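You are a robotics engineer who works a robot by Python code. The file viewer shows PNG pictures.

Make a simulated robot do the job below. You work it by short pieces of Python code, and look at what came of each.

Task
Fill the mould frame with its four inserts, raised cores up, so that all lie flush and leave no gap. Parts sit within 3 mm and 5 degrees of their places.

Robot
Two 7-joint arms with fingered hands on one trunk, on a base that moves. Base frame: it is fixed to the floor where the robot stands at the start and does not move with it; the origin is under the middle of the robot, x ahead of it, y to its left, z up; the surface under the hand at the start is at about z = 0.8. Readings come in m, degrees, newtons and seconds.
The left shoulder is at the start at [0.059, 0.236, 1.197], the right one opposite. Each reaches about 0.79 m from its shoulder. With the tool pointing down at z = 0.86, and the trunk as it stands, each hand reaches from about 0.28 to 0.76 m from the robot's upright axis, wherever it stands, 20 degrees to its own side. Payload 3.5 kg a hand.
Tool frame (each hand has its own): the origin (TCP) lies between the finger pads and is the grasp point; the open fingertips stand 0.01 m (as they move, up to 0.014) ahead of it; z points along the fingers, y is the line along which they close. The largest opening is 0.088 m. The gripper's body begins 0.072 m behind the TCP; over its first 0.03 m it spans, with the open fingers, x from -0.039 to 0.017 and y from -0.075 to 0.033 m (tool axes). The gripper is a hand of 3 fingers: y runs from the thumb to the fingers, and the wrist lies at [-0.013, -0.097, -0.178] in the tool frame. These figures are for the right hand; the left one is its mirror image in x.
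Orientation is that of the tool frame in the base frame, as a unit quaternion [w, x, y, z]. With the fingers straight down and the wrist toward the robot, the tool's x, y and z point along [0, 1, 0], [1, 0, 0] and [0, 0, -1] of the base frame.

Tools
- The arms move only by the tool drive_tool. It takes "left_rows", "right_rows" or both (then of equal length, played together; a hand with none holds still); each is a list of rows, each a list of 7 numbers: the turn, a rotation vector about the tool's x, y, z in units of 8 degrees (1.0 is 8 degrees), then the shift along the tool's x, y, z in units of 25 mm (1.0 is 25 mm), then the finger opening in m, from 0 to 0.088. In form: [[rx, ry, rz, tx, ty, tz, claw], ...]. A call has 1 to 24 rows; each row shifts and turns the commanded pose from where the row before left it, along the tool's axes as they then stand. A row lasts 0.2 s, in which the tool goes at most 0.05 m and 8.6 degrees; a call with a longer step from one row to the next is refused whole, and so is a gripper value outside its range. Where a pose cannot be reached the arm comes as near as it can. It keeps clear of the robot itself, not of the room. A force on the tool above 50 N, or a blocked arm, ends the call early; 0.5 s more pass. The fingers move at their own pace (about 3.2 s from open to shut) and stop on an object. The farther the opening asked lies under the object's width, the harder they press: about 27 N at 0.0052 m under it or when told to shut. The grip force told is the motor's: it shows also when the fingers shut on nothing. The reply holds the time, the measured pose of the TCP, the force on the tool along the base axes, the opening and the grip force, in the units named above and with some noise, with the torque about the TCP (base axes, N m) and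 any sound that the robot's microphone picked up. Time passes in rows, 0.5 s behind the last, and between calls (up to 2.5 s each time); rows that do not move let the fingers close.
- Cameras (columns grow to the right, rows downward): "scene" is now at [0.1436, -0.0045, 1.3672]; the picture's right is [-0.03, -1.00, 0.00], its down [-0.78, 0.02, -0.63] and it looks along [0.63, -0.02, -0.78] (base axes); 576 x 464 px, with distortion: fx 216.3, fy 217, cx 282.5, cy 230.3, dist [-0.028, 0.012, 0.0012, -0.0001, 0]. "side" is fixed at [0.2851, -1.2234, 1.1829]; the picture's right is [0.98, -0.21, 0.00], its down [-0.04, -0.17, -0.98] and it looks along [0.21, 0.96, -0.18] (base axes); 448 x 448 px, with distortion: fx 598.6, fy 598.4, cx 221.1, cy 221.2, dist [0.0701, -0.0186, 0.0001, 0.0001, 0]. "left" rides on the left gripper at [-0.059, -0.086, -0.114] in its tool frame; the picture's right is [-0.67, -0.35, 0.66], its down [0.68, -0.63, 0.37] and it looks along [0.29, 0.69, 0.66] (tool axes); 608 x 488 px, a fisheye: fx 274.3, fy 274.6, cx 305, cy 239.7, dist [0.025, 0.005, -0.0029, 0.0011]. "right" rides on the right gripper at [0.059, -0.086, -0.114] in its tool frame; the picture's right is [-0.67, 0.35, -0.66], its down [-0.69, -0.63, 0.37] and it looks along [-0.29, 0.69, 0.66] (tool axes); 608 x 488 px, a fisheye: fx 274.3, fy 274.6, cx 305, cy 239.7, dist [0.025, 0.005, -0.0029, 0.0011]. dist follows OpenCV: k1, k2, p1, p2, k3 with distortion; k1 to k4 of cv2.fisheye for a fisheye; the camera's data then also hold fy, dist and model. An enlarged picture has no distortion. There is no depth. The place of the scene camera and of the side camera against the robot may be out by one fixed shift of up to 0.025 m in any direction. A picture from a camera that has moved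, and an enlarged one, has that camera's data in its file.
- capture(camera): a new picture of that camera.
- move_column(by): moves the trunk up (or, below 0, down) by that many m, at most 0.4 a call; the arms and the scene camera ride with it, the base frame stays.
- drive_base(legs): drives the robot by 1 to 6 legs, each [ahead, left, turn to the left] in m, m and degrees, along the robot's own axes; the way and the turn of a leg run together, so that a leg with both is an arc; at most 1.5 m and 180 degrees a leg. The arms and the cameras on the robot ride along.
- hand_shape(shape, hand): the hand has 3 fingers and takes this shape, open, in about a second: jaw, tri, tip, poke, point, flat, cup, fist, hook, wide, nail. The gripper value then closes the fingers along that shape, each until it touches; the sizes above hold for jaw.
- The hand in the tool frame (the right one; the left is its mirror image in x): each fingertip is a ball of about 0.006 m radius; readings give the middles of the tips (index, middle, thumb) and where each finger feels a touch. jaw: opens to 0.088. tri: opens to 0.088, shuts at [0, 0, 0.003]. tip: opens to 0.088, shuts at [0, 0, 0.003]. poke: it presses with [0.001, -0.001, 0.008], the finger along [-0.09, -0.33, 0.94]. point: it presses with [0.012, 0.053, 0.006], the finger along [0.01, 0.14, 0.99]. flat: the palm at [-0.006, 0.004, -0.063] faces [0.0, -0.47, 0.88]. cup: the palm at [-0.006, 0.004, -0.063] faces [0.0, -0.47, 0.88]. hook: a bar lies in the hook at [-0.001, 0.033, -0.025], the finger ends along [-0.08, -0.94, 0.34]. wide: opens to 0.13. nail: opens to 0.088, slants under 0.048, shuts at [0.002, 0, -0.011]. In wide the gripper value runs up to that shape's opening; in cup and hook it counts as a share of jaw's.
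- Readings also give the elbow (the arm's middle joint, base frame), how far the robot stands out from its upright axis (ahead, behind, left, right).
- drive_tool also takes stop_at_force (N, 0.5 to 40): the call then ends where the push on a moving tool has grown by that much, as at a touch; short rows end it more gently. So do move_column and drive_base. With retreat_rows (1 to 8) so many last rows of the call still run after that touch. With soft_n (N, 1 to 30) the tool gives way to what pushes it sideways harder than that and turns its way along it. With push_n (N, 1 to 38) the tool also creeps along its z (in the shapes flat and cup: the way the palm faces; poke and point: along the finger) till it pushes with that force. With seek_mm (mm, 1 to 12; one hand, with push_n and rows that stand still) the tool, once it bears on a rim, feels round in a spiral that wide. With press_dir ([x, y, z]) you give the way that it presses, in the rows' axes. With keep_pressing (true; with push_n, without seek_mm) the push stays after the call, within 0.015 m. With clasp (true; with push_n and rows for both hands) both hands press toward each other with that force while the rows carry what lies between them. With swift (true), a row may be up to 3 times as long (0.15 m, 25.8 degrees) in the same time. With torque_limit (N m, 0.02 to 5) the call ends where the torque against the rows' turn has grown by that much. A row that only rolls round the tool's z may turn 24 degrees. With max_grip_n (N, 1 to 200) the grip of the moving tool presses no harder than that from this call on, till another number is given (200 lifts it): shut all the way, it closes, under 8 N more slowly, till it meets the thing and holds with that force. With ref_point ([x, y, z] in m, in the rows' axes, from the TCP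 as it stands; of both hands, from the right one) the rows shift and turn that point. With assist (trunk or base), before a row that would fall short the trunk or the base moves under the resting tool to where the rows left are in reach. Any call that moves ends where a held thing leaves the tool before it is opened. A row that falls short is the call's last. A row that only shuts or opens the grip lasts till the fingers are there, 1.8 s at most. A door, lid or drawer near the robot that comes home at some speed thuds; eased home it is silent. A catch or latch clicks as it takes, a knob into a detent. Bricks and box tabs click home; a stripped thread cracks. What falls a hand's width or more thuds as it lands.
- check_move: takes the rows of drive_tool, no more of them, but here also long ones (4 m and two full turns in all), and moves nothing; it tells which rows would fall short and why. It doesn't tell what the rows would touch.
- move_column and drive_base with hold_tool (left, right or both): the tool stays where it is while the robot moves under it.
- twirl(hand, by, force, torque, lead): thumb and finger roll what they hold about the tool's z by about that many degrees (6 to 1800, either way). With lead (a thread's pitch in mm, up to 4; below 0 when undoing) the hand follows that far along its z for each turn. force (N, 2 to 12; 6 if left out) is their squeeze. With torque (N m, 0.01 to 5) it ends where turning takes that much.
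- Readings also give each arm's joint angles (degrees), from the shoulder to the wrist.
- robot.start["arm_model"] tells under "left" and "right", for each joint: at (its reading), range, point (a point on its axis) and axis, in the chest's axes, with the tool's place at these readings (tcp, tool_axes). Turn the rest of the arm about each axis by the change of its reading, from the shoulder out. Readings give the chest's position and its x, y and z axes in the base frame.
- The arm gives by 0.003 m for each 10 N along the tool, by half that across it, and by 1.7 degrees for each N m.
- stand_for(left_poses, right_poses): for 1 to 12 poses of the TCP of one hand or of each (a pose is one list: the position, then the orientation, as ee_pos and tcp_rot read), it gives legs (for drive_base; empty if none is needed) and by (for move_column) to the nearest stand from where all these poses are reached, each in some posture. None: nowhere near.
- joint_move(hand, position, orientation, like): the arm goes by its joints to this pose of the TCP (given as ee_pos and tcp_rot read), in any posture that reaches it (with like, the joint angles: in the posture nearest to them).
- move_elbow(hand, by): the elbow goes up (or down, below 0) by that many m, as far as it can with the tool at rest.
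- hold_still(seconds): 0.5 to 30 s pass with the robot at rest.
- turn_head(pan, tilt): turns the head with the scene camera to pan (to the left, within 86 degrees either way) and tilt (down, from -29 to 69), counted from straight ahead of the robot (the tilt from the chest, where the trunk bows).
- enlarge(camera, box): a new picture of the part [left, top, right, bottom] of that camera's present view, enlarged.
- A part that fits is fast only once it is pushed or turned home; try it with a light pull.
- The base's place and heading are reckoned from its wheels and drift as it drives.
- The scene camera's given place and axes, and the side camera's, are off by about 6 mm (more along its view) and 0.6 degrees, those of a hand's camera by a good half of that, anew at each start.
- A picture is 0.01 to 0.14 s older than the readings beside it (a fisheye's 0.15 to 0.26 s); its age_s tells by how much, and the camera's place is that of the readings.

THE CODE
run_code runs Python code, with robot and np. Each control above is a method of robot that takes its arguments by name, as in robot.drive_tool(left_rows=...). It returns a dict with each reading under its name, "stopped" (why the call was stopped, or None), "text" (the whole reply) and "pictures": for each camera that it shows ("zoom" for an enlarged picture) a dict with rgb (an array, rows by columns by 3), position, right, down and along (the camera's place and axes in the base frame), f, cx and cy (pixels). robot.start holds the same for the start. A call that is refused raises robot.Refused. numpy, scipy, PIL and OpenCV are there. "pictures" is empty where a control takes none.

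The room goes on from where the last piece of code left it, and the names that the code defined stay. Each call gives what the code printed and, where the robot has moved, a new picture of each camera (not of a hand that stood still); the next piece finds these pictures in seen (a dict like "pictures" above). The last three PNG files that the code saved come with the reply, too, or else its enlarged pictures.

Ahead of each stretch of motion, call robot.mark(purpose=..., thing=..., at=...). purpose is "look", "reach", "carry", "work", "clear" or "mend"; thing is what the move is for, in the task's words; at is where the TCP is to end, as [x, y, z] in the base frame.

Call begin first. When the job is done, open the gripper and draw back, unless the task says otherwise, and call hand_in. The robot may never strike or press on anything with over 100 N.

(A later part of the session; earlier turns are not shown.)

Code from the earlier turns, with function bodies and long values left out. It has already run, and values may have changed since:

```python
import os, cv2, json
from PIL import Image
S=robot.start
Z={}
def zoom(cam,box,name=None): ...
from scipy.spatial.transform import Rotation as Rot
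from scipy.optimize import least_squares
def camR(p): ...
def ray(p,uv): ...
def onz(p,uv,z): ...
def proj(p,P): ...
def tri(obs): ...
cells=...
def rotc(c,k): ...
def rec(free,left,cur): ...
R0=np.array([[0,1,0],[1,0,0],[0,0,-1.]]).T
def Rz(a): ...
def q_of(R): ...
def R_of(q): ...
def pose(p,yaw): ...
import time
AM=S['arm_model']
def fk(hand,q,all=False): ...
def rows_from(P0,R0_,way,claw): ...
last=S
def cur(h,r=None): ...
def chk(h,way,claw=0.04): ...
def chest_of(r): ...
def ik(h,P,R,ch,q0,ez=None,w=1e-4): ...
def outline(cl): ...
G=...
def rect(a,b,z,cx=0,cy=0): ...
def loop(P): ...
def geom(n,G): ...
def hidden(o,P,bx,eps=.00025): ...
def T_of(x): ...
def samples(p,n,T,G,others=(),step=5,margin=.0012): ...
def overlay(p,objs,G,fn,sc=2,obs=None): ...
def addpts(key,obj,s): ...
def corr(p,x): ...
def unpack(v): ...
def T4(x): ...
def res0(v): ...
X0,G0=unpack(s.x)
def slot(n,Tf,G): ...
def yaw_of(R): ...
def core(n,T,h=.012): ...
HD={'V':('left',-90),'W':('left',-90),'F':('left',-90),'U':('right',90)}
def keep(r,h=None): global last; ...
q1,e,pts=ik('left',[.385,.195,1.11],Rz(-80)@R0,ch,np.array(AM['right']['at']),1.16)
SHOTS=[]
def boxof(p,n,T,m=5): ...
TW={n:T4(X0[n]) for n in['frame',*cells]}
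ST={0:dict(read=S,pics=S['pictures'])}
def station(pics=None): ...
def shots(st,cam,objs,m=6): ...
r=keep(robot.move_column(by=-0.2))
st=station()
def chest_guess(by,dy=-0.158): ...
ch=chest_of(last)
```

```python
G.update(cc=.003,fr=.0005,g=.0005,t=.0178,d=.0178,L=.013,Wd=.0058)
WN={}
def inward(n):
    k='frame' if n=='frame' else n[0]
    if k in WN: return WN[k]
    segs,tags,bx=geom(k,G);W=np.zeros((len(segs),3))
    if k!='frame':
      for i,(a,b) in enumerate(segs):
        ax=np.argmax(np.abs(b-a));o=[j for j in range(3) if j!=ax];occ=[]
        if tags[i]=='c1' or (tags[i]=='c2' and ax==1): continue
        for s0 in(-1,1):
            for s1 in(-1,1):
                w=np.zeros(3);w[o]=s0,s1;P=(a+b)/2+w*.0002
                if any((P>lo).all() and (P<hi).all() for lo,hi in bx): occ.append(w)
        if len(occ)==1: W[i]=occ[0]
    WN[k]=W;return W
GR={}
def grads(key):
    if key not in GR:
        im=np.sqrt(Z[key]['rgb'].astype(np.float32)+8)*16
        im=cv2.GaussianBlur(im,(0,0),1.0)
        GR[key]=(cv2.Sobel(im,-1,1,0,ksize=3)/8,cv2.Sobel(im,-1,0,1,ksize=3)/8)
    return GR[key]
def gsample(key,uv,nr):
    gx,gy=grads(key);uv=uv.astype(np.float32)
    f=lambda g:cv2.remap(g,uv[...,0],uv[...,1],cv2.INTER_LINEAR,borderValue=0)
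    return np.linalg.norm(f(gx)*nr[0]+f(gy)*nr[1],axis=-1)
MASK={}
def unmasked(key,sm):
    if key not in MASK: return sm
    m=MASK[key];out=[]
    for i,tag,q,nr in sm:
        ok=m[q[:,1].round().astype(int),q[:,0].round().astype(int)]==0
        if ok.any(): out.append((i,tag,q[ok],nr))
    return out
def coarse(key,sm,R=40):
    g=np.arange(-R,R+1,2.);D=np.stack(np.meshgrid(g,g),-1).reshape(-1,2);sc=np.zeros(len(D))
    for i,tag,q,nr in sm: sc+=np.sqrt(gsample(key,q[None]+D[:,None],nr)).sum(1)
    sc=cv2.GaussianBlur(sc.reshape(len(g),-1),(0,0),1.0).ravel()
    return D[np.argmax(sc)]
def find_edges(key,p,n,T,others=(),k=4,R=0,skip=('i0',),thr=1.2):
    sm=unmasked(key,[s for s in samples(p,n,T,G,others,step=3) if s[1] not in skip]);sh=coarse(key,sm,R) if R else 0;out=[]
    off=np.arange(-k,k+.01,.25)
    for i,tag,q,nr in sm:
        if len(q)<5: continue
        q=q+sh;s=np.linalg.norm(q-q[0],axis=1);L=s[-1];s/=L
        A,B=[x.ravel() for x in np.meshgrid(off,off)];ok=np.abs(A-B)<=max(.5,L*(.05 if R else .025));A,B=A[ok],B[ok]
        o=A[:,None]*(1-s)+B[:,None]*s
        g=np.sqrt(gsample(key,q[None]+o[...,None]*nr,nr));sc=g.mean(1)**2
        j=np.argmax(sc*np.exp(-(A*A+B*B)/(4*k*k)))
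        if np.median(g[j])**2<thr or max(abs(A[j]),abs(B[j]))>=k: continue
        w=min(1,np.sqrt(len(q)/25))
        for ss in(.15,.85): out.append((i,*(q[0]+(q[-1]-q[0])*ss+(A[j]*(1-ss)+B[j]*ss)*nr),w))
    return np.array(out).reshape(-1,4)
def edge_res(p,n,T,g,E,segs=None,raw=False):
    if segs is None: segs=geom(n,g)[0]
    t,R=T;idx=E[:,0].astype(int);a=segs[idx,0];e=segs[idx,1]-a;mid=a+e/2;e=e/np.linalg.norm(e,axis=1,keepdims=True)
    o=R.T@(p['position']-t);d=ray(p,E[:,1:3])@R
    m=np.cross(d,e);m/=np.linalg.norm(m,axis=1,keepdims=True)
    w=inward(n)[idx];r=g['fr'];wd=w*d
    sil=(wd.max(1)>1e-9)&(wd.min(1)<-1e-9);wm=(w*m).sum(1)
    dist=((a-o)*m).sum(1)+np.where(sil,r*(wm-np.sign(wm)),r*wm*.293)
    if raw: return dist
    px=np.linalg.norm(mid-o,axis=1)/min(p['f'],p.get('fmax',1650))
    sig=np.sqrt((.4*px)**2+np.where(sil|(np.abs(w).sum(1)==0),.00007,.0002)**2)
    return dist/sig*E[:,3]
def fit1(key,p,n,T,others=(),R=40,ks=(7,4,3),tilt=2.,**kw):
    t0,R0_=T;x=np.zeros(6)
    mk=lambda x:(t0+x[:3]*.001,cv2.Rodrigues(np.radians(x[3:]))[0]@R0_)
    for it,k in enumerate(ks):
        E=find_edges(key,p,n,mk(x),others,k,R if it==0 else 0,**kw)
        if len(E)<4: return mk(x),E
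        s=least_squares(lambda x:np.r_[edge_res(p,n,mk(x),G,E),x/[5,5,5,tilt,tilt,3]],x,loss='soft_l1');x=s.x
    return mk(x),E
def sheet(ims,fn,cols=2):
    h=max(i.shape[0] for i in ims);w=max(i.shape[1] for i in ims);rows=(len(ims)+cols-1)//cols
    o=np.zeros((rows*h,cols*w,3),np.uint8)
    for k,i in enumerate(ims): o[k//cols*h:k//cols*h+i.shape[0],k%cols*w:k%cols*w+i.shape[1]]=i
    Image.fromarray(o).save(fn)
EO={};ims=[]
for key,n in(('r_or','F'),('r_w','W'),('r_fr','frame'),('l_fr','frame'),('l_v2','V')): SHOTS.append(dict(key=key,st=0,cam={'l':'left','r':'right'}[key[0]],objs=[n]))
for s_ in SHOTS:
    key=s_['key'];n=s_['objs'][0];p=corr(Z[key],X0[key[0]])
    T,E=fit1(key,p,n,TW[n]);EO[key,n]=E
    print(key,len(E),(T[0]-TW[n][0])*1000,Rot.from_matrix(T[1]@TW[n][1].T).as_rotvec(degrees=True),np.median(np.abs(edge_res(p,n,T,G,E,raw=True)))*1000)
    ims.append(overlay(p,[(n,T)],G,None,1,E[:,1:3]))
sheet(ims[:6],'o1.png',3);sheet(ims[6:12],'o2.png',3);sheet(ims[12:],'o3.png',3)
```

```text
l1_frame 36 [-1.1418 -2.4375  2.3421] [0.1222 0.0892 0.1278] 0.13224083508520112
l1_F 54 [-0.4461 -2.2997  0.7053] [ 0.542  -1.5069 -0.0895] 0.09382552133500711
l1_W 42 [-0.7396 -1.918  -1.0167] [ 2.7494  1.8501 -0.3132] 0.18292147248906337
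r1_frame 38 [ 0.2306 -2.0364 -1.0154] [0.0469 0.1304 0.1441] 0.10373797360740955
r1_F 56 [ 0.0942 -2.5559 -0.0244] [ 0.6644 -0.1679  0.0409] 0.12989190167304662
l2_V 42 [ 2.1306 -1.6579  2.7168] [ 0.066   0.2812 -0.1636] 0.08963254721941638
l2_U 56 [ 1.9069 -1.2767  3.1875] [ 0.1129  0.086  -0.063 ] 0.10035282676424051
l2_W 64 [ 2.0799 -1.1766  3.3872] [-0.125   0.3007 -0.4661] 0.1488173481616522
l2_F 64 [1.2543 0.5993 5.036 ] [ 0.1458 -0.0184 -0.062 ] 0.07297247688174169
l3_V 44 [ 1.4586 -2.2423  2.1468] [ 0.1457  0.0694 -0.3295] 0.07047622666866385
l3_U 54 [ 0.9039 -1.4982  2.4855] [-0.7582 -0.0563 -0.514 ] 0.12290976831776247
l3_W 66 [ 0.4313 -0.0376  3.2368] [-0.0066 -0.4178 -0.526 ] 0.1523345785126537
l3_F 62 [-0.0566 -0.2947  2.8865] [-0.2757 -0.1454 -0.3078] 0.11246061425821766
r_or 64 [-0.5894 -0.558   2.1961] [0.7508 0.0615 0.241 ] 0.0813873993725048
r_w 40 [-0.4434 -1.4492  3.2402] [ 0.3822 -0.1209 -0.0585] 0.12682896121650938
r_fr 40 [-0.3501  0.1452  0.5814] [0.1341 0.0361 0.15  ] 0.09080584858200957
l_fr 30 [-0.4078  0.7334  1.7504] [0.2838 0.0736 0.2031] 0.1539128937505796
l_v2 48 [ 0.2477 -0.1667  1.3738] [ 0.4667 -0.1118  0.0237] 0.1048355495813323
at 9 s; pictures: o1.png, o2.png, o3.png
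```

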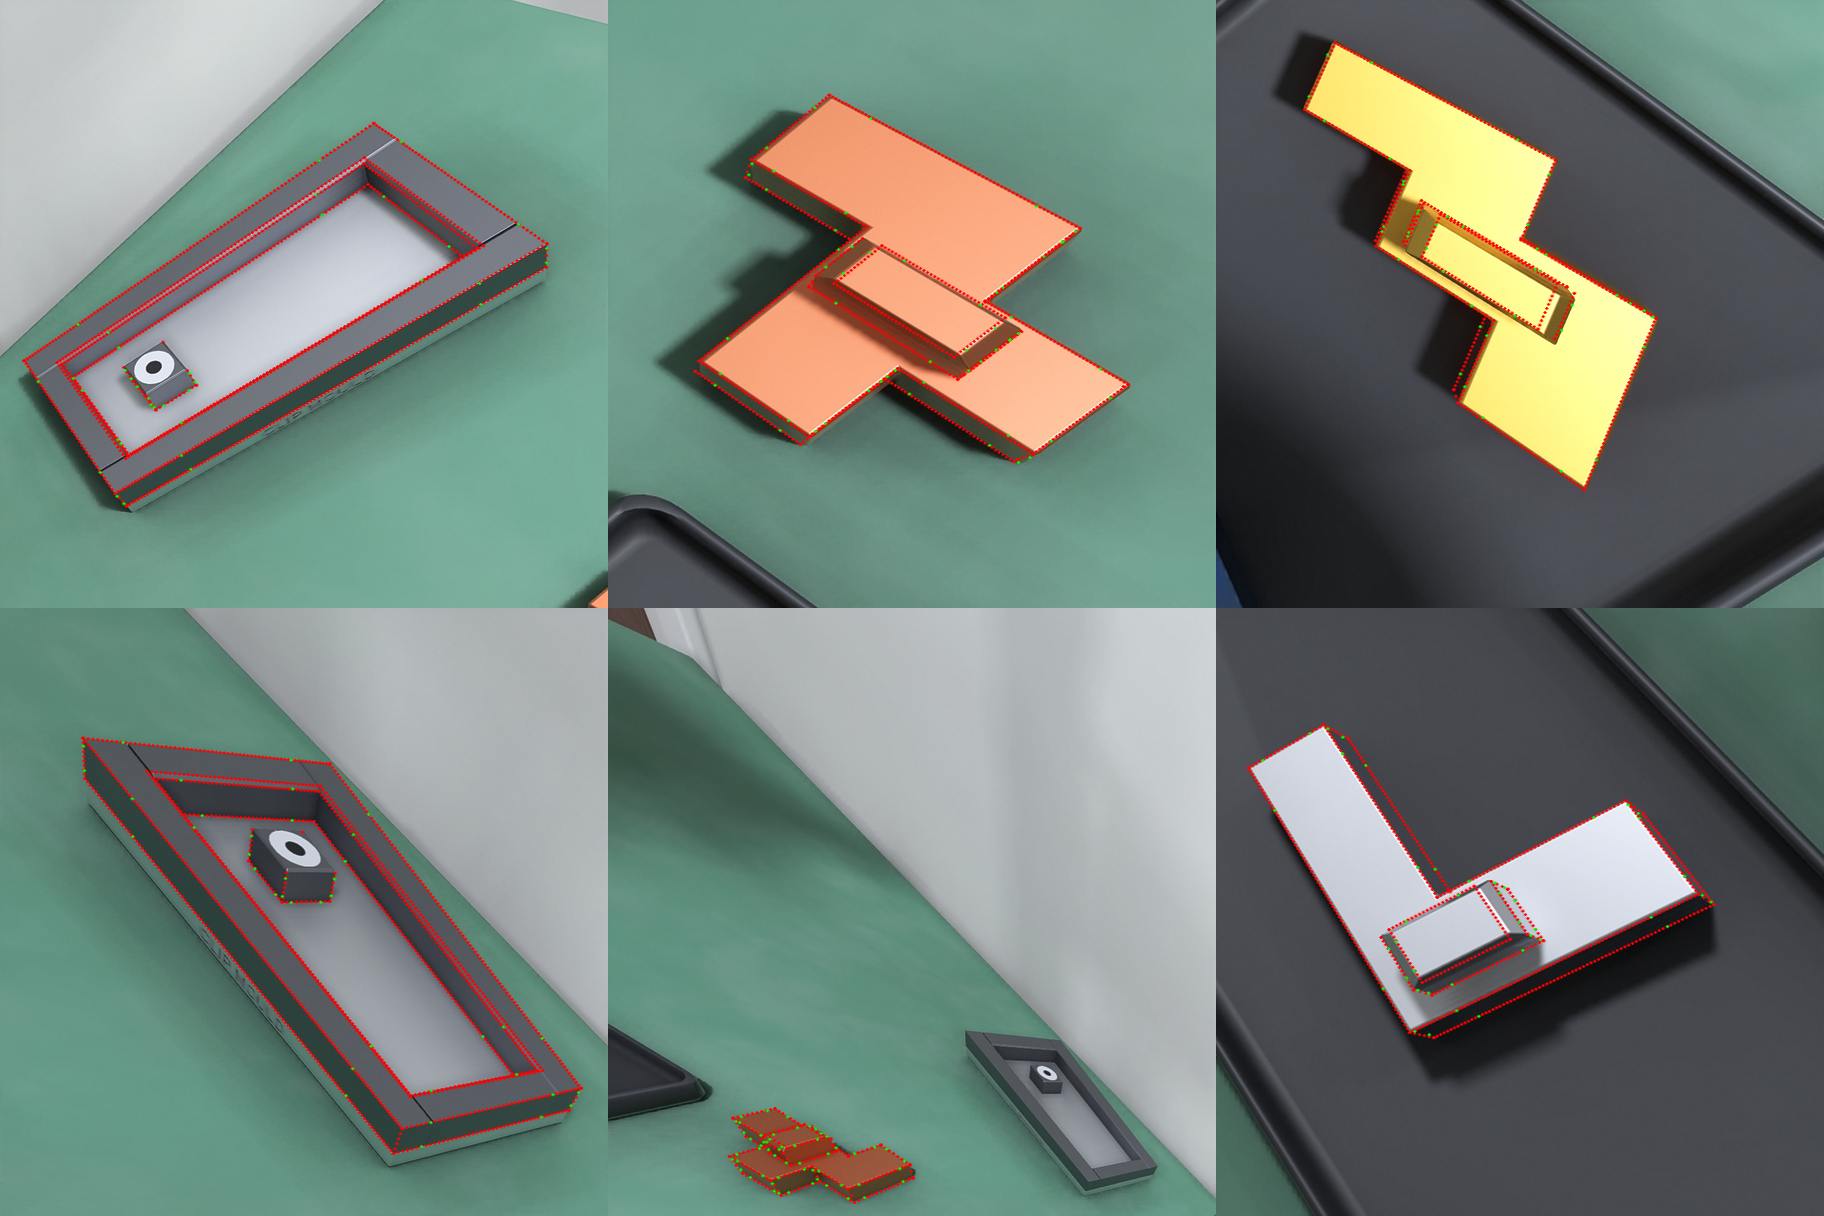

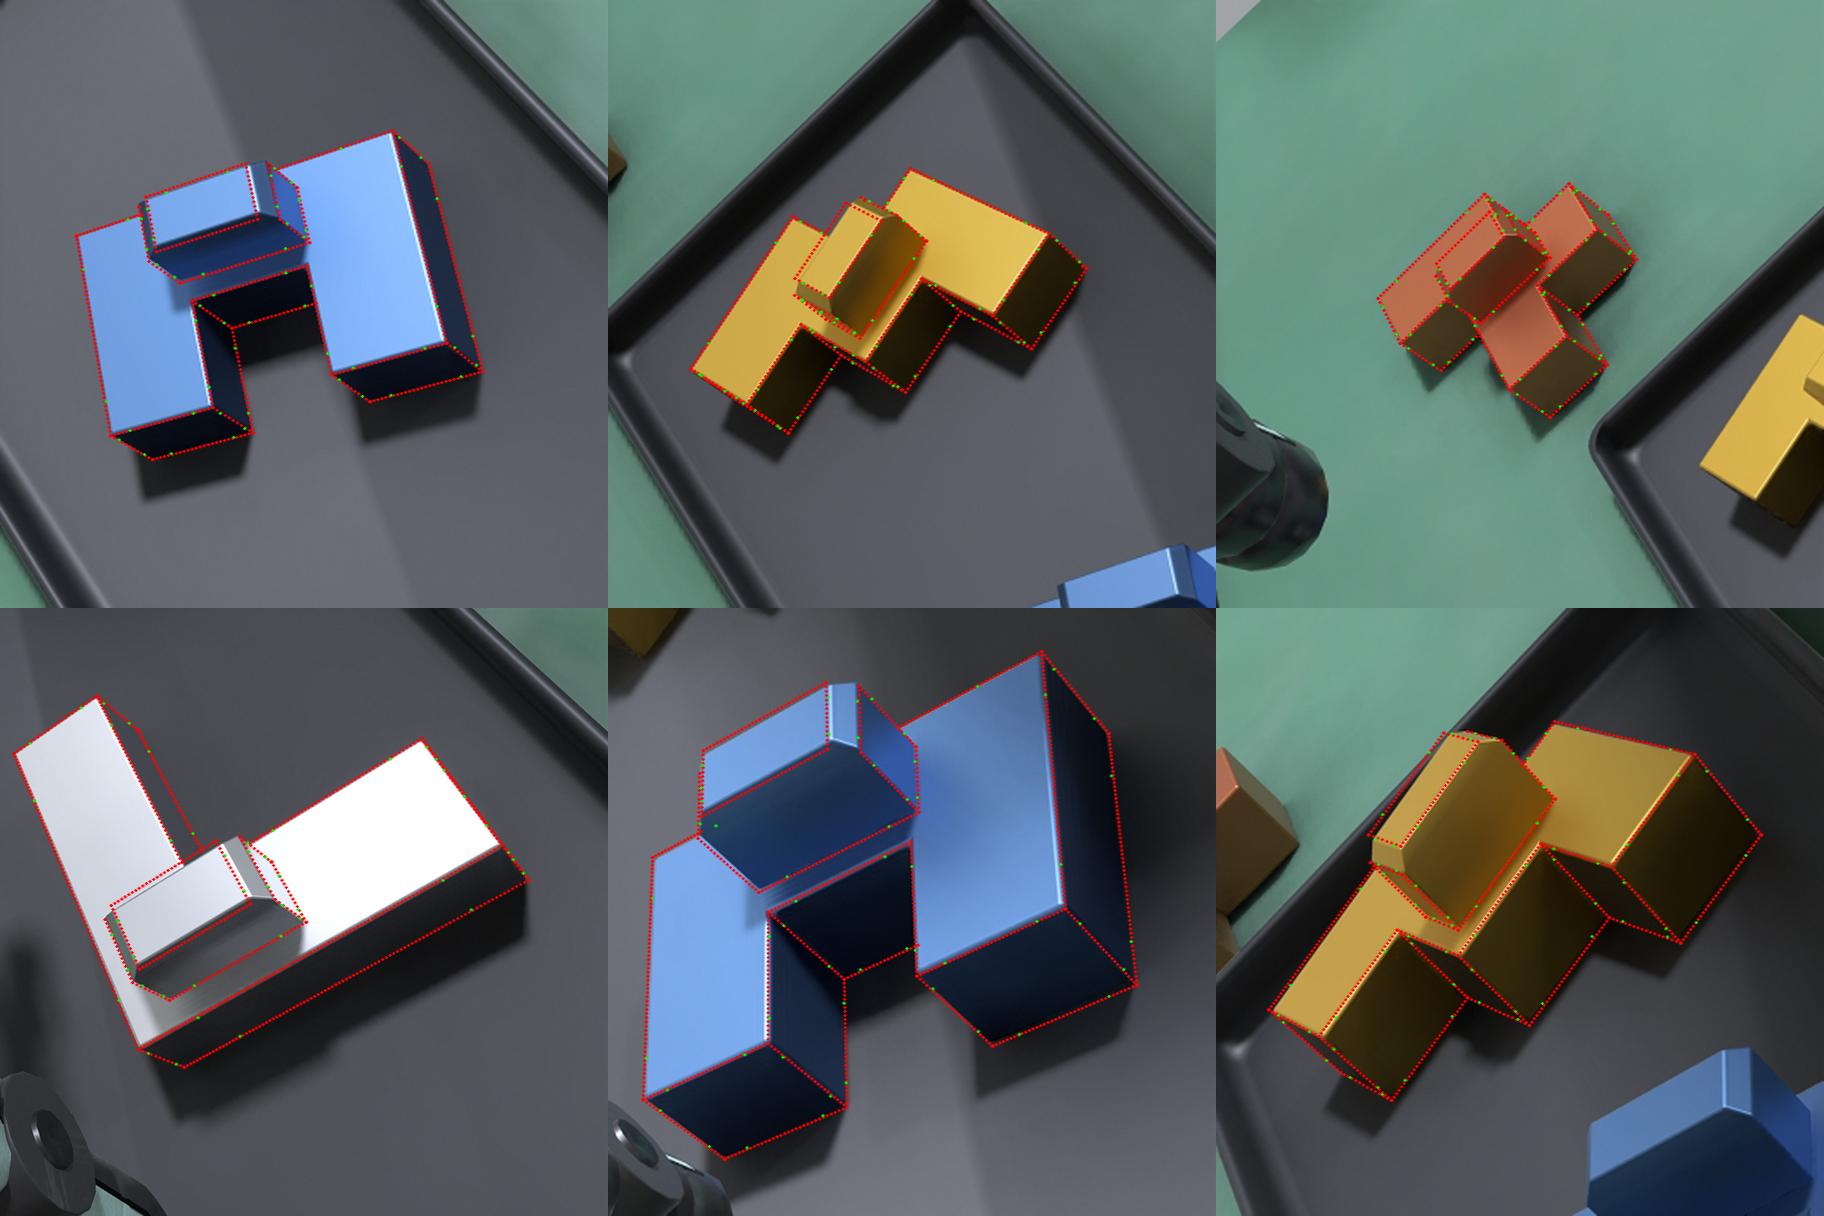

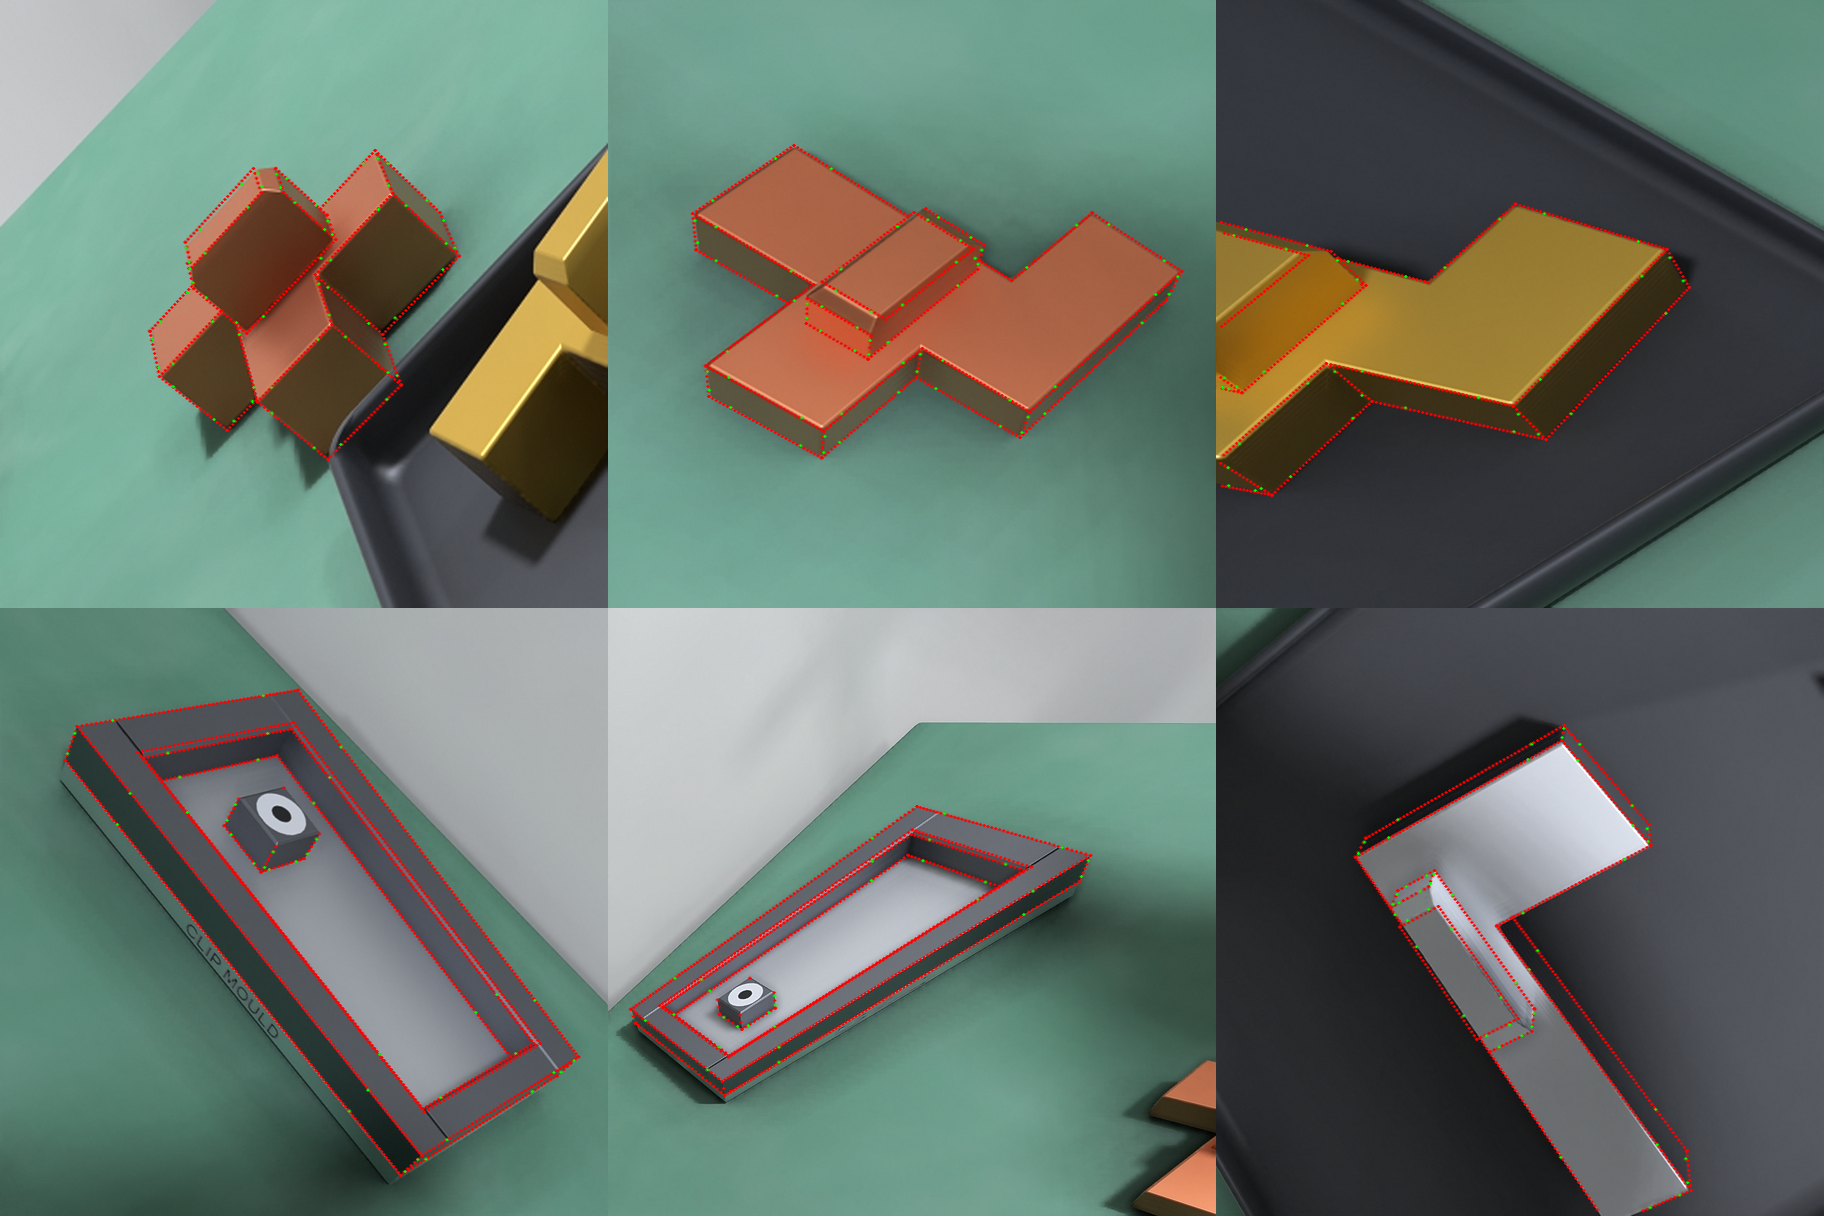

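```python
_geom0=geom
G['Wt']=.0053
def geom(n,G):
    segs,tags,bx=_geom0(n,G)
    if n!='frame':
        k=n[0];m=segs[:,:,2]>1e-6
        segs[:,:,1]=np.where(m,G[k+'y']+(segs[:,:,1]-G[k+'y'])*(1+(G['Wt']/G['Wd']-1)*segs[:,:,2]/G['H']),segs[:,:,1])
    return segs,tags,bx
for key,n in(('s_or','F'),('d_or','F'),('s_w','W'),('s_u','U'),('s_f2','frame'),('d_fr','frame'),('d_tr','W')):
    SHOTS.append(dict(key=key,st=0,cam={'s':'scene','d':'side'}[key[0]],objs=[n]))
    EO[key,n]=fit1(key,corr(Z[key],X0[key[0]]),n,TW[n],R=0,ks=(4,3))[1]
# parameter blocks in mm and degrees
PB={};PRI={}
def block(k,x,sig,mu=None):
    if k not in PB: PB[k]=np.array(x,float);PRI[k]=(np.array(x if mu is None else mu,float),np.array(sig,float))
mm=np.array([.001]*3+[1]*3)
for k in'lr': block('m'+k,X0[k]/mm,[2.2]*3+[.25]*3,np.zeros(6))
for k in'sd': block('m'+k,X0[k]/mm,[20]*3+[.6]*3,np.zeros(6))
block('odo',[0,0,0],[3,3,.3])
for n in TW: block(n,[*X0[n][:3]*1000,0,0,X0[n][3]],[50,50,50,.05,.05,10])
gk=[k for k in G if k not in('ch','fr')]
block('G',[G[k]*1000 for k in gk],[1]*len(gk))
def Gof(P): g=dict(G);g.update(zip(gk,P['G']*.001));return g
def Tof(n,P=PB): return T_of(P[n]*mm)
def camof(s_,P=PB,p=None):
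    c=s_['key'][0];p=dict(p or Z[s_['key']])
    p=corr(p,(P['m'+c]+P[f"n{c}{s_['st']}"])*mm)
    if s_['st']==0:
        R=Rz(P['odo'][2]);p['position']=R@p['position']+[*P['odo'][:2]*.001,0]
        for a in('right','down','along'): p[a]=R@p[a]
    return p
def nblock(s_):
    c=s_['key'][0];block(f"n{c}{s_['st']}",np.zeros(6),[.6]*3+[.1]*3 if c in'lr' else [4]*3+[.3]*3)
def bundle(free=None,iters=6,shots_=None,cov=False):
    sh=shots_ or SHOTS
    for s_ in sh: nblock(s_)
    free=free or list(PB);off={};N=0
    for k in free: off[k]=N;N+=len(PB[k])
    for it in range(iters):
        H=np.zeros((N,N));b=np.zeros(N);tot=[]
        g0=Gof(PB);sg={}
        def segs(n,j):
            k=('frame' if n=='frame' else n[0],j)
            if k not in sg: sg[k]=geom(n,Gof(PB))[0]
            return sg[k]
        for s_ in sh:
            c=s_['key'][0]
            for n in s_['objs']:
                E=EO.get((s_['key'],n))
                if E is None or len(E)==0: continue
                p0=camof(s_);T0=Tof(n);r=edge_res(p0,n,T0,g0,E,segs(n,-1));J=[];ix=[]
                for k in['m'+c,f"n{c}{s_['st']}",n,'G']+(['odo'] if s_['st']==0 else []):
                    if k not in off: continue
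                    for j in range(len(PB[k])):
                        PB[k][j]+=1e-3
                        r1=edge_res(p0 if k in(n,'G') else camof(s_),n,Tof(n) if k==n else T0,g0,E,segs(n,j if k=='G' else -1))
                        PB[k][j]-=1e-3;J.append((r1-r)/1e-3);ix.append(off[k]+j)
                tot+=list(r)
                if not ix: continue
                J=np.array(J).T;w=1/np.sqrt(1+r*r) if it<iters//2 else 1/(1+r*r/2)
                H[np.ix_(ix,ix)]+=J.T@(J*w[:,None]);b[ix]+=J.T@(w*r)
        for k in free:
            i=np.arange(off[k],off[k]+len(PB[k]));mu,sig=PRI[k];H[i,i]+=1/sig**2;b[i]+=(PB[k]-mu)/sig**2
        dx=-np.linalg.solve(H,b)
        for k in free: PB[k]+=dx[off[k]:off[k]+len(PB[k])]
    G.update(Gof(PB));print('median res',np.median(np.abs(tot)),'step',np.abs(dx).max())
    C=np.sqrt(np.diag(np.linalg.inv(H)));return {k:C[off[k]:off[k]+len(PB[k])] for k in free}
def refind(sh,k=3):
    for s_ in sh:
        p=camof(s_)
        for n in s_['objs']: EO[s_['key'],n]=find_edges(s_['key'],p,n,Tof(n),[(m,Tof(m)) for m in s_['objs']+s_.get('occ',[]) if m!=n],k)
t=time.time();bundle();refind(SHOTS,4);sd=bundle();print(time.time()-t)
for k in PB:
    if k!='G': print(k,PB[k].round(2),sd[k].round(2))
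print({k:round(float(v)*1000,2) for k,v in G.items()},sd['G'][:3])
for h,k,uv in(('left','l1_tips',[(345,300),(228,418)]),('right','r1_tips',[(240,301),(360,418)])):
    P,R=cur(h,ST[1]['read']);p=corr(Z[k],PB['m'+k[0]]*mm);print(proj(p,np.array(S[h+'_fingertips'])[:2]@R.T+P),uv)
```

```text
median res 0.3464515629615717 step 0.057528350104687855
median res 0.38295819776043283 step 0.016149598749661882
2.3692150115966797
ml [-0.26 -0.76 -0.62  0.01  0.21 -0.01] [1.17 0.99 1.19 0.1  0.08 0.1 ]
mr [ 0.71  0.08  1.84  0.17 -0.07  0.37] [1.49 1.4  1.47 0.11 0.1  0.11]
ms [-0.05 18.34 -1.99 -0.18  0.32  0.37] [4.18 4.16 4.23 0.27 0.28 0.28]
md [-20.41   0.31   6.21   0.19  -0.3    0.04] [5.26 4.42 5.03 0.27 0.29 0.27]
odo [ 0.44 -1.36 -0.06] [0.78 1.01 0.08]
frame [ 694.99 -196.74  834.17   -0.      0.01  -11.17] [1.12 0.99 1.76 0.04 0.05 0.13]
F [ 493.5  -171.82  821.89    0.     -0.01    5.76] [0.99 0.91 1.74 0.04 0.04 0.14]
W [416.41 -59.39 825.88   0.02   0.    25.8 ] [0.85 0.82 1.72 0.05 0.04 0.14]
U [393.6   46.7  825.81  -0.03  -0.   -16.08] [0.75 0.76 1.71 0.05 0.05 0.15]
V [392.74 198.09 825.68  -0.    -0.01   2.93] [0.72 0.75 1.72 0.05 0.05 0.14]
nl1 [-0.14 -0.04  0.47 -0.02  0.    0.01] [0.49 0.54 0.48 0.06 0.07 0.07]
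nr1 [ 0.31  0.11 -0.51  0.05 -0.02  0.06] [0.53 0.54 0.52 0.08 0.08 0.08]
nl2 [ 0.05 -0.32  0.5   0.05  0.03  0.03] [0.44 0.47 0.41 0.06 0.06 0.06]
nl3 [ 0.11  0.29 -0.47 -0.02 -0.07 -0.05] [0.47 0.47 0.45 0.06 0.06 0.06]
nr0 [-0.26 -0.11  0.64 -0.02  0.01 -0.01] [0.53 0.54 0.52 0.08 0.08 0.08]
nl0 [-0.03  0.01 -0.54  0.    0.06  0.01] [0.49 0.54 0.48 0.08 0.08 0.07]
ns0 [-0.    0.73 -0.08 -0.05  0.08  0.09] [3.92 3.92 3.92 0.27 0.27 0.27]
nd0 [-0.82  0.01  0.25  0.05 -0.07  0.01] [3.92 3.92 3.92 0.27 0.27 0.27]
{'c': 21.94, 'g': 0.36, 't': 17.62, 'L': 12.95, 'Wd': 5.93, 'H': 16.05, 'cc': 2.52, 'A': 47.74, 'B': 91.62, 'a': 33.01, 'b': 76.87, 'ch': 1.5, 'd': 17.85, 'pn': 10.72, 'Fx': -4.41, 'Fy': -0.03, 'Wx': -6.61, 'Wy': -0.08, 'Ux': 0.09, 'Uy': -0.05, 'Vx': -11.01, 'Vy': -0.17, 'fr': 0.5, 'Wt': 5.31} [0.0469 0.0146 0.055 ]
[[347.788  311.9855]
 [237.2572 419.3668]] [(345, 300), (228, 418)]
[[255.5999 307.6963]
 [377.2025 421.1364]] [(240, 301), (360, 418)]
at 9 s; pictures: none, as the robot has not moved
```

```python
from scipy.spatial.transform import Slerp
def mount(h):
    ts=[];Rs=[]
    for k,s_ in ST.items():
        if h in s_['pics'] and s_.get('fresh',h)==h:
            P,R=cur(h,s_['read']);p=corr(s_['pics'][h],PB['m'+h[0]]*mm);t=R.T@(p['position']-P)
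            if np.linalg.norm(np.abs(t)-[.059,.086,.114])<.008: ts.append(t);Rs.append(R.T@camR(p).T)
    return np.mean(ts,0),Rot.from_matrix(Rs).mean().as_matrix()
def tool_at(h,st):
    p=camof(dict(key=h,st=st),p=ST[st]['pics'][h]);t,Rm=mount(h);R=camR(p).T@Rm.T
    return p['position']-R@t,R
def ease(n): s=np.arange(1,n+1)/n;return s*s*(3-2*s)
def line(A,B,n):
    sl=Slerp([0,1],Rot.from_matrix([A[1],B[1]]))
    return [(A[0]+(B[0]-A[0])*s,sl(s).as_matrix()) for s in ease(n)]
def grasp(n,T,h=.0125):
    hand,d=HD[n];R=Rz(yaw_of(T[1])+d)@R0
    return core(n,T,h)-R[:,0]*(.0015 if hand=='left' else -.0015),R
def up(T,dz): return T[0]+[0,0,dz],T[1]
A=tool_at('left',3);print(mount('left')[0],A[0],cur('left')[0])
B=up(grasp('V',Tof('V')),.006);print(B[0])
rows=rows_from(*A,line(A,B,10),.028)
c=robot.check_move(left_rows=rows);print(c['text'])
if 'every row' in c['text']:
    robot.mark(purpose='reach',thing='grey insert',at=grasp('V',Tof('V'))[0].tolist())
    r=keep(robot.drive_tool(left_rows=rows),'left');print(r['left_fingertips'],r['chest position'])
```

```text
[-0.0587 -0.0852 -0.1124] [0.3998 0.1945 0.8781] [0.3992 0.1941 0.8788]
[0.3803 0.1973 0.8442]
every row is in reach
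left fingertips at the last pose, as now bent (base frame): [[0.379, 0.149, 0.84], [0.393, 0.148, 0.839], [0.379, 0.248, 0.841]]
stopped: None clock 10.9
left [0.3804 0.1968 0.8444] yaw -87.25 z [-0.0041  0.0039 -1.    ] F [-1.1, -0.4, -0.2] M [0.03, -0.02, 0.02] open 0.0284 0.2 q [1.5, 80.6, 42.0, 119.9, 160.9, -112.5, -17.8] elbow [0.1359, 0.3831, 0.9151]
{"left joints allow a turn about the tool's z of": [0.0, -70.0]}
[[-0.005, 0.0192, 0.0029], [0.0088, 0.0206, 0.0028], [-0.0004, -0.0201, 0.0024]] [0.0915, -0.1571, 0.9659]
at 11 s; pictures: scene, left, side
```

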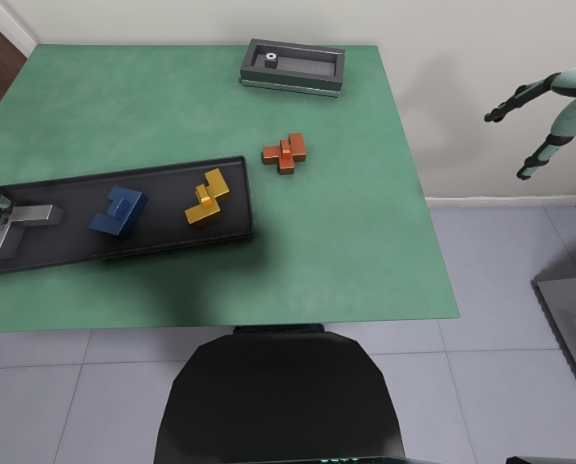

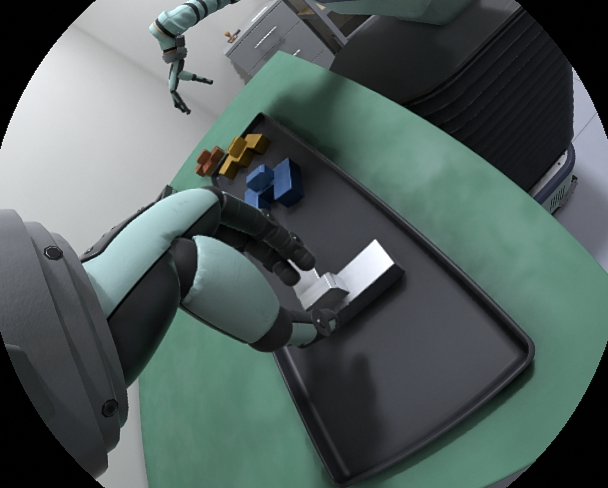

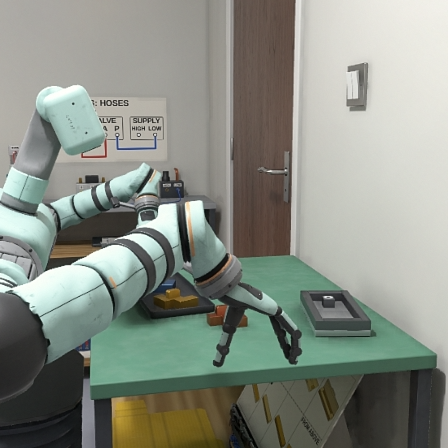

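```python
def setmask(key,full,polys):
    p=Z[key];m=np.zeros(p['rgb'].shape[:2],np.uint8)
    for poly in polys:
        poly=np.array(poly,float);pp=np.concatenate([np.linspace(a,b,8,endpoint=False) for a,b in loop(poly)])
        uv=proj(p,full['position']+ray(full,pp));cv2.fillPoly(m,[uv.round().astype(np.int32)],1)
    MASK[key]=m
def take(st,cam,objs,box=None,tag=None,polys=None,occ=(),m=6):
    full=ST[st]['pics'][cam];c={'left':'l','right':'r','scene':'s','side':'d'}[cam];key=f'{c}{st}_{tag or objs[0]}'
    s_=dict(key=key,st=st,cam=cam,objs=list(objs),occ=list(occ));nblock(s_)
    zoom(cam,box or boxof(camof(s_,p=full),objs[0],Tof(objs[0]),m),key);GR.pop(key,None)
    if polys: setmask(key,full,polys)
    SHOTS[:]=[x for x in SHOTS if x['key']!=key]+[s_];return s_
def show(sh,fn,cols=2,sc=1):
    ims=[]
    for s_ in sh:
        E=[EO[s_['key'],n][:,1:3] for n in s_['objs'] if (s_['key'],n) in EO]
        im=overlay(camof(s_),[(n,Tof(n)) for n in s_['objs']+s_.get('occ',[])],G,None,sc,np.vstack(E) if E else None)
        if s_['key'] in MASK: cv2.drawContours(im,[c*sc for c in cv2.findContours(MASK[s_['key']],0,1)[0]],-1,(255,255,0),1)
        ims.append(im)
    sheet(ims,fn,cols)
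def init(sh,**kw):
    for s_ in sh:
        for n in s_['objs']:
            EO[s_['key'],n]=fit1(s_['key'],camof(s_),n,Tof(n),[(m,Tof(m)) for m in s_['objs']+s_.get('occ',[]) if m!=n],**kw)[1]
st=station();ST[st]['fresh']='left'
M28=[[(170,190),(225,185),(265,208),(305,238),(318,262),(310,273),(302,273),(300,284),(292,288),(300,306),(325,306),(341,318),(340,333),(305,350),(250,354),(170,300)]]
sh=[take(st,'left',['V'],polys=M28),take(st,'left',['U'],polys=M28),take(st,'left',['W'],polys=M28)]
init(sh,R=20);bundle();refind(sh);bundle();show(sh[:2],'o1.png')
A=tool_at('left',st);B=grasp('V',Tof('V'));print(A[0],B[0],Rot.from_matrix(A[1].T@B[1]).as_rotvec(degrees=True),PB['V'],G['c'])
p=camof(sh[0]);im=Z[sh[0]['key']]['rgb'].copy()
for tip in np.array(last['left_fingertips'])@A[1].T+A[0]:
    cv2.circle(im,tuple(map(int,proj(p,tip)[0])),int(.006*p['f']/np.linalg.norm(tip-p['position'])),(255,0,0),1)
Image.fromarray(im).save('o2.png')
```

```text
median res 0.39617906802715547 step 0.015006774899666894
median res 0.3883126300843419 step 0.012128271880475666
[0.3802 0.1976 0.8442] [0.3803 0.1978 0.8375] [-0.0762  0.1921  0.2381] [392.7945 198.6516 825.0426  -0.003    0.0012   2.8762] 0.02199722730169984
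at 11 s; pictures: o1.png, o2.png
```

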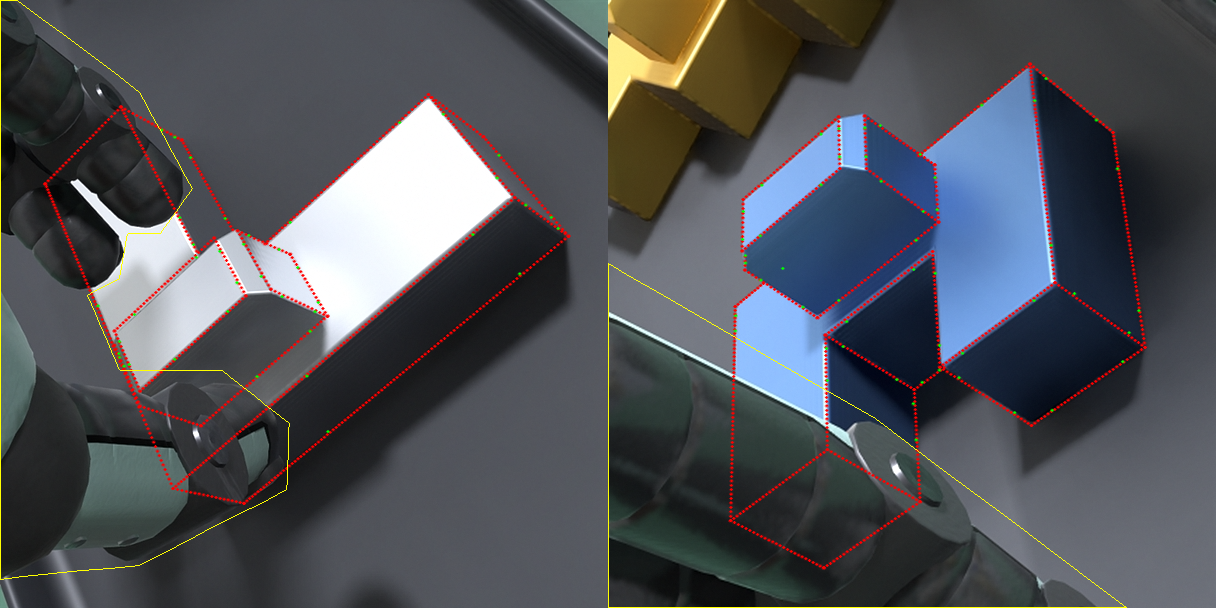

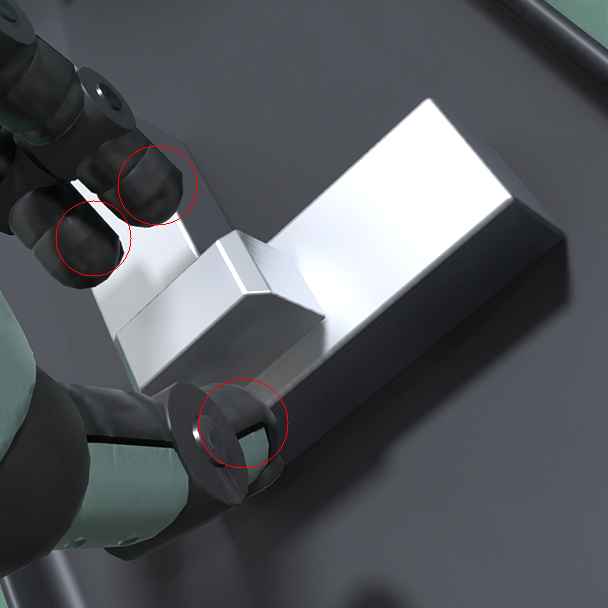

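```python
B=(B[0]-B[1][:,0]*.001,B[1])
way=line(A,B,3)+[B]*2
r=keep(robot.drive_tool(left_rows=rows_from(*A,way,[.022]*3+[0,0])),'left');print(r['text'])
st=station();ST[st]['fresh']='left'
block('V1',PB['V'],[5,5,5,3,3,3])
sh=[take(st,'left',['V1'])]
```

```text
stopped: None clock 13.2
left [0.3804 0.1982 0.8349] yaw -87.25 z [ 0.0039  0.0021 -1.    ] F [-1.0, -0.8, 0.6] M [-0.04, 0.01, -0.02] open 0.0073 27.2 q [1.5, 79.3, 41.4, 120.4, 159.5, -112.3, -18.6] elbow [0.1341, 0.3805, 0.9071]
{'left_mean force': [-0.55, -0.16, 0.49], 'left_touch': [[-0.0044, 0.0065, 0.0026], [0.0077, 0.0072, 0.0027], [-0.0006, -0.0052, 0.0023]], 'right_mean force': [-0.3, 0.22, -0.12], "left joints allow a turn about the tool's z of": [0.0, -70.0]}
clock: 13.2
left_ee_pos: [0.3804, 0.1982, 0.8349]
left_tcp_rot: [-0.001, 1.0, 0.024, 0.002]
left_force: [-1.0, -0.8, 0.6]
left_mean force: [-0.55, -0.16, 0.49]
left_torque: [-0.04, 0.01, -0.02]
left_opening: 0.0073
left_finger_force: 27.2
left_shape: jaw
left_fingertips: [[-0.0042, 0.0094, 0.0031], [0.0086, 0.0101, 0.003], [0.0003, -0.0075, 0.0023]]
left_touch: [[-0.0044, 0.0065, 0.0026], [0.0077, 0.0072, 0.0027], [-0.0006, -0.0052, 0.0023]]
left_joint angles: [1.5, 79.3, 41.4, 120.4, 159.5, -112.3, -18.6]
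left_elbow: [0.1341, 0.3805, 0.9071]
right_ee_pos: [0.47, -0.4795, 0.858]
right_tcp_rot: [-0.001, 0.707, 0.707, -0.001]
right_force: [0.3, 0.1, -0.2]
right_mean force: [-0.3, 0.22, -0.12]
right_torque: [-0.03, 0.03, -0.01]
right_opening: 0.0876
right_finger_force: 0.0
right_shape: jaw
right_fingertips: [[0.0055, 0.0482, 0.0016], [-0.0096, 0.0503, 0.0024], [-0.0005, -0.0491, 0.0008]]
right_joint angles: [7.0, 95.9, 34.3, 135.7, 104.2, -90.2, 79.5]
right_elbow: [0.1715, -0.6935, 0.9836]
left joints allow a turn about the tool's z of: [0.0, -70.0]
trunk travel left (down, up): [-0.065, 0.39]
robot x, y, heading: [-0.0017, -0.1569, 0.2]
stands out: [0.533, 0.246, 0.606, 0.605]
chest position: [0.0916, -0.157, 0.9658]
chest axes: [[0.9207, 0.0011, -0.3902], [-0.0013, 1.0, -0.0003], [0.3902, 0.0008, 0.9207]]
head pan, tilt: [-1.4, 45.5]
at 13 s; pictures: scene, left, side, 128_zoom.png
```

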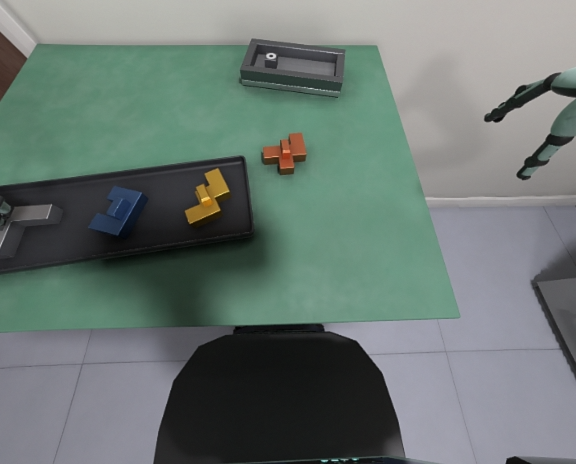

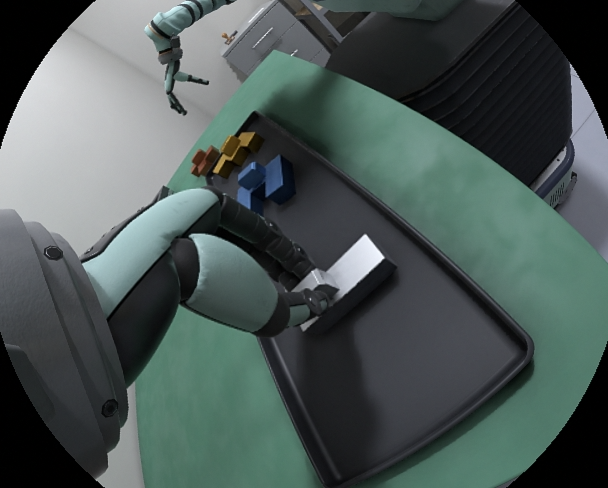

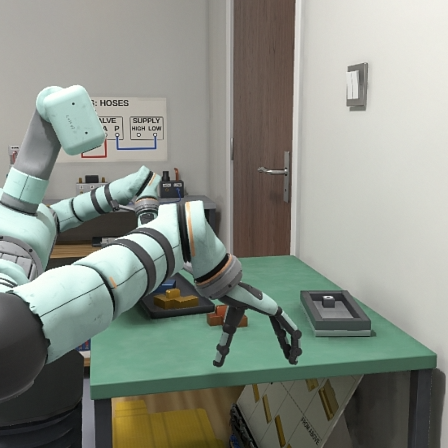

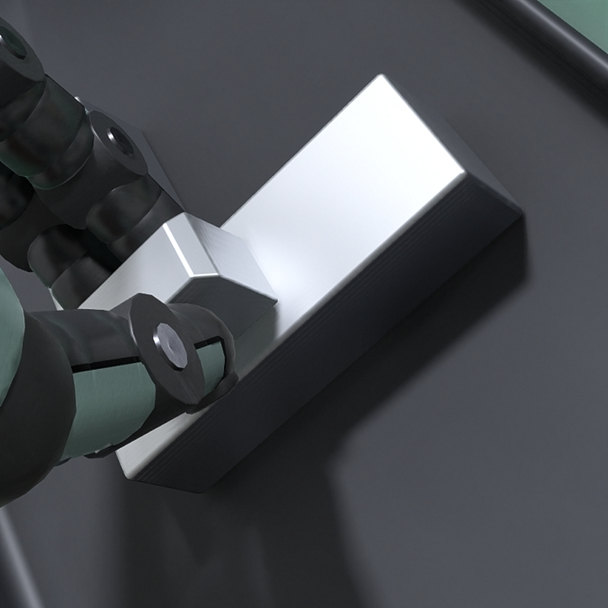

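```python
def tofull(key,full,poly): return proj(full,Z[key]['position']+ray(Z[key],poly))
pz=tofull(sh[0]['key'],ST[st]['pics']['left'],[(50,30),(55,68),(112,108),(152,155),(152,178),(182,205),(160,220),(85,302),(140,288),(172,300),(215,308),(240,340),(242,385),(205,415),(180,420),(115,458),(60,470)])
MC=[[(170,190),(220,186),(255,210),*map(tuple,pz),(268,340),(240,333),(170,300)]]
sh=[take(st,'left',['V1'],polys=MC),take(st,'left',['U'],polys=MC),take(st,'left',['W'],polys=MC)]
init(sh,R=20);bundle();refind(sh);sd=bundle();show(sh[:2],'o1.png')
A=tool_at('left',st);print(A[0],PB['V'],PB['V1'],sd['V1'],PB[f'nl{st}'],sep='\n')
def rel(A,B): return A[1].T@(B[0]-A[0]),A[1].T@B[1]
def comp(A,B): return A[0]+A[1]@B[0],A[1]@B[1]
def inv(A): return -A[1].T@A[0],A[1].T
print('core in tool',A[1].T@(core('V',Tof('V1'),0)-A[0]))
from scipy.interpolate import CubicSpline, PchipInterpolator
def carry(A,B,zt,n,rot=(.1,.9),xy=(.12,.92),via=None):
    """rise, travel, sink in one flowing path"""
    sm=lambda s,a,b:(lambda u:u*u*(3-2*u))(np.clip((s-a)/(b-a),0,1))
    sl=Slerp([0,1],Rot.from_matrix([A[1],B[1]]));way=[]
    for s in np.arange(1,n+1)/n:
        u=sm(s,*xy);P=A[0]+(B[0]-A[0])*u
        if via is not None: P=P+np.array([*via,0])*4*u*(1-u)
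        P[2]=A[0][2]+(zt-A[0][2])*sm(s,0,.33)+(B[0][2]-zt)*sm(s,.68,1)
        way.append((P,sl(sm(s,*rot)).as_matrix()))
    return way
B=comp(up(slot('V',Tof('frame'),G),G['d']+.006),inv(rel(A,Tof('V1'))))
way=carry(A,B,.90,22);rows=rows_from(*A,way,0)
print(B[0],np.array([w[0] for w in way]));print(robot.check_move(left_rows=rows)['text'])
```

```text
median res 0.4018195335333868 step 0.023488499289169882
median res 0.3901601845821948 step 0.01645073020679332
[0.3795 0.1986 0.8418]
[392.7191 198.3978 825.2043  -0.0034  -0.0045   2.9053]
[392.7293 198.524  825.032   -0.4145   0.4118   3.3692]
[0.6226 0.6857 1.5528 0.2239 0.1364 0.1625]
[ 0.631   0.2242 -0.7266  0.0707 -0.0492  0.0004]
core in tool [0.0022 0.001  0.0167]
[ 0.6835 -0.1416  0.8735] [[ 0.3795  0.1986  0.8448]
 [ 0.3795  0.1986  0.8526]
 [ 0.3799  0.1981  0.8634]
 [ 0.3847  0.1928  0.8753]
 [ 0.3945  0.1819  0.8866]
 [ 0.4085  0.1661  0.8953]
 [ 0.4263  0.1463  0.8998]
 [ 0.4469  0.1231  0.9   ]
 [ 0.4699  0.0974  0.9   ]
 [ 0.4946  0.0698  0.9   ]
 [ 0.5201  0.0412  0.9   ]
 [ 0.546   0.0122  0.9   ]
 [ 0.5715 -0.0163  0.9   ]
 [ 0.596  -0.0437  0.9   ]
 [ 0.6187 -0.0691  0.9   ]
 [ 0.6391 -0.0919  0.8984]
 [ 0.6564 -0.1113  0.8946]
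 [ 0.67   -0.1265  0.8895]
 [ 0.6792 -0.1368  0.8838]
 [ 0.6834 -0.1414  0.8787]
 [ 0.6835 -0.1416  0.875 ]
 [ 0.6835 -0.1416  0.8735]]
every row is in reach
left fingertips at the last pose, as now bent (base frame): [[0.693, -0.149, 0.865], [0.695, -0.137, 0.865], [0.676, -0.141, 0.866]]
at 13 s; pictures: scene, side, o1.png
```

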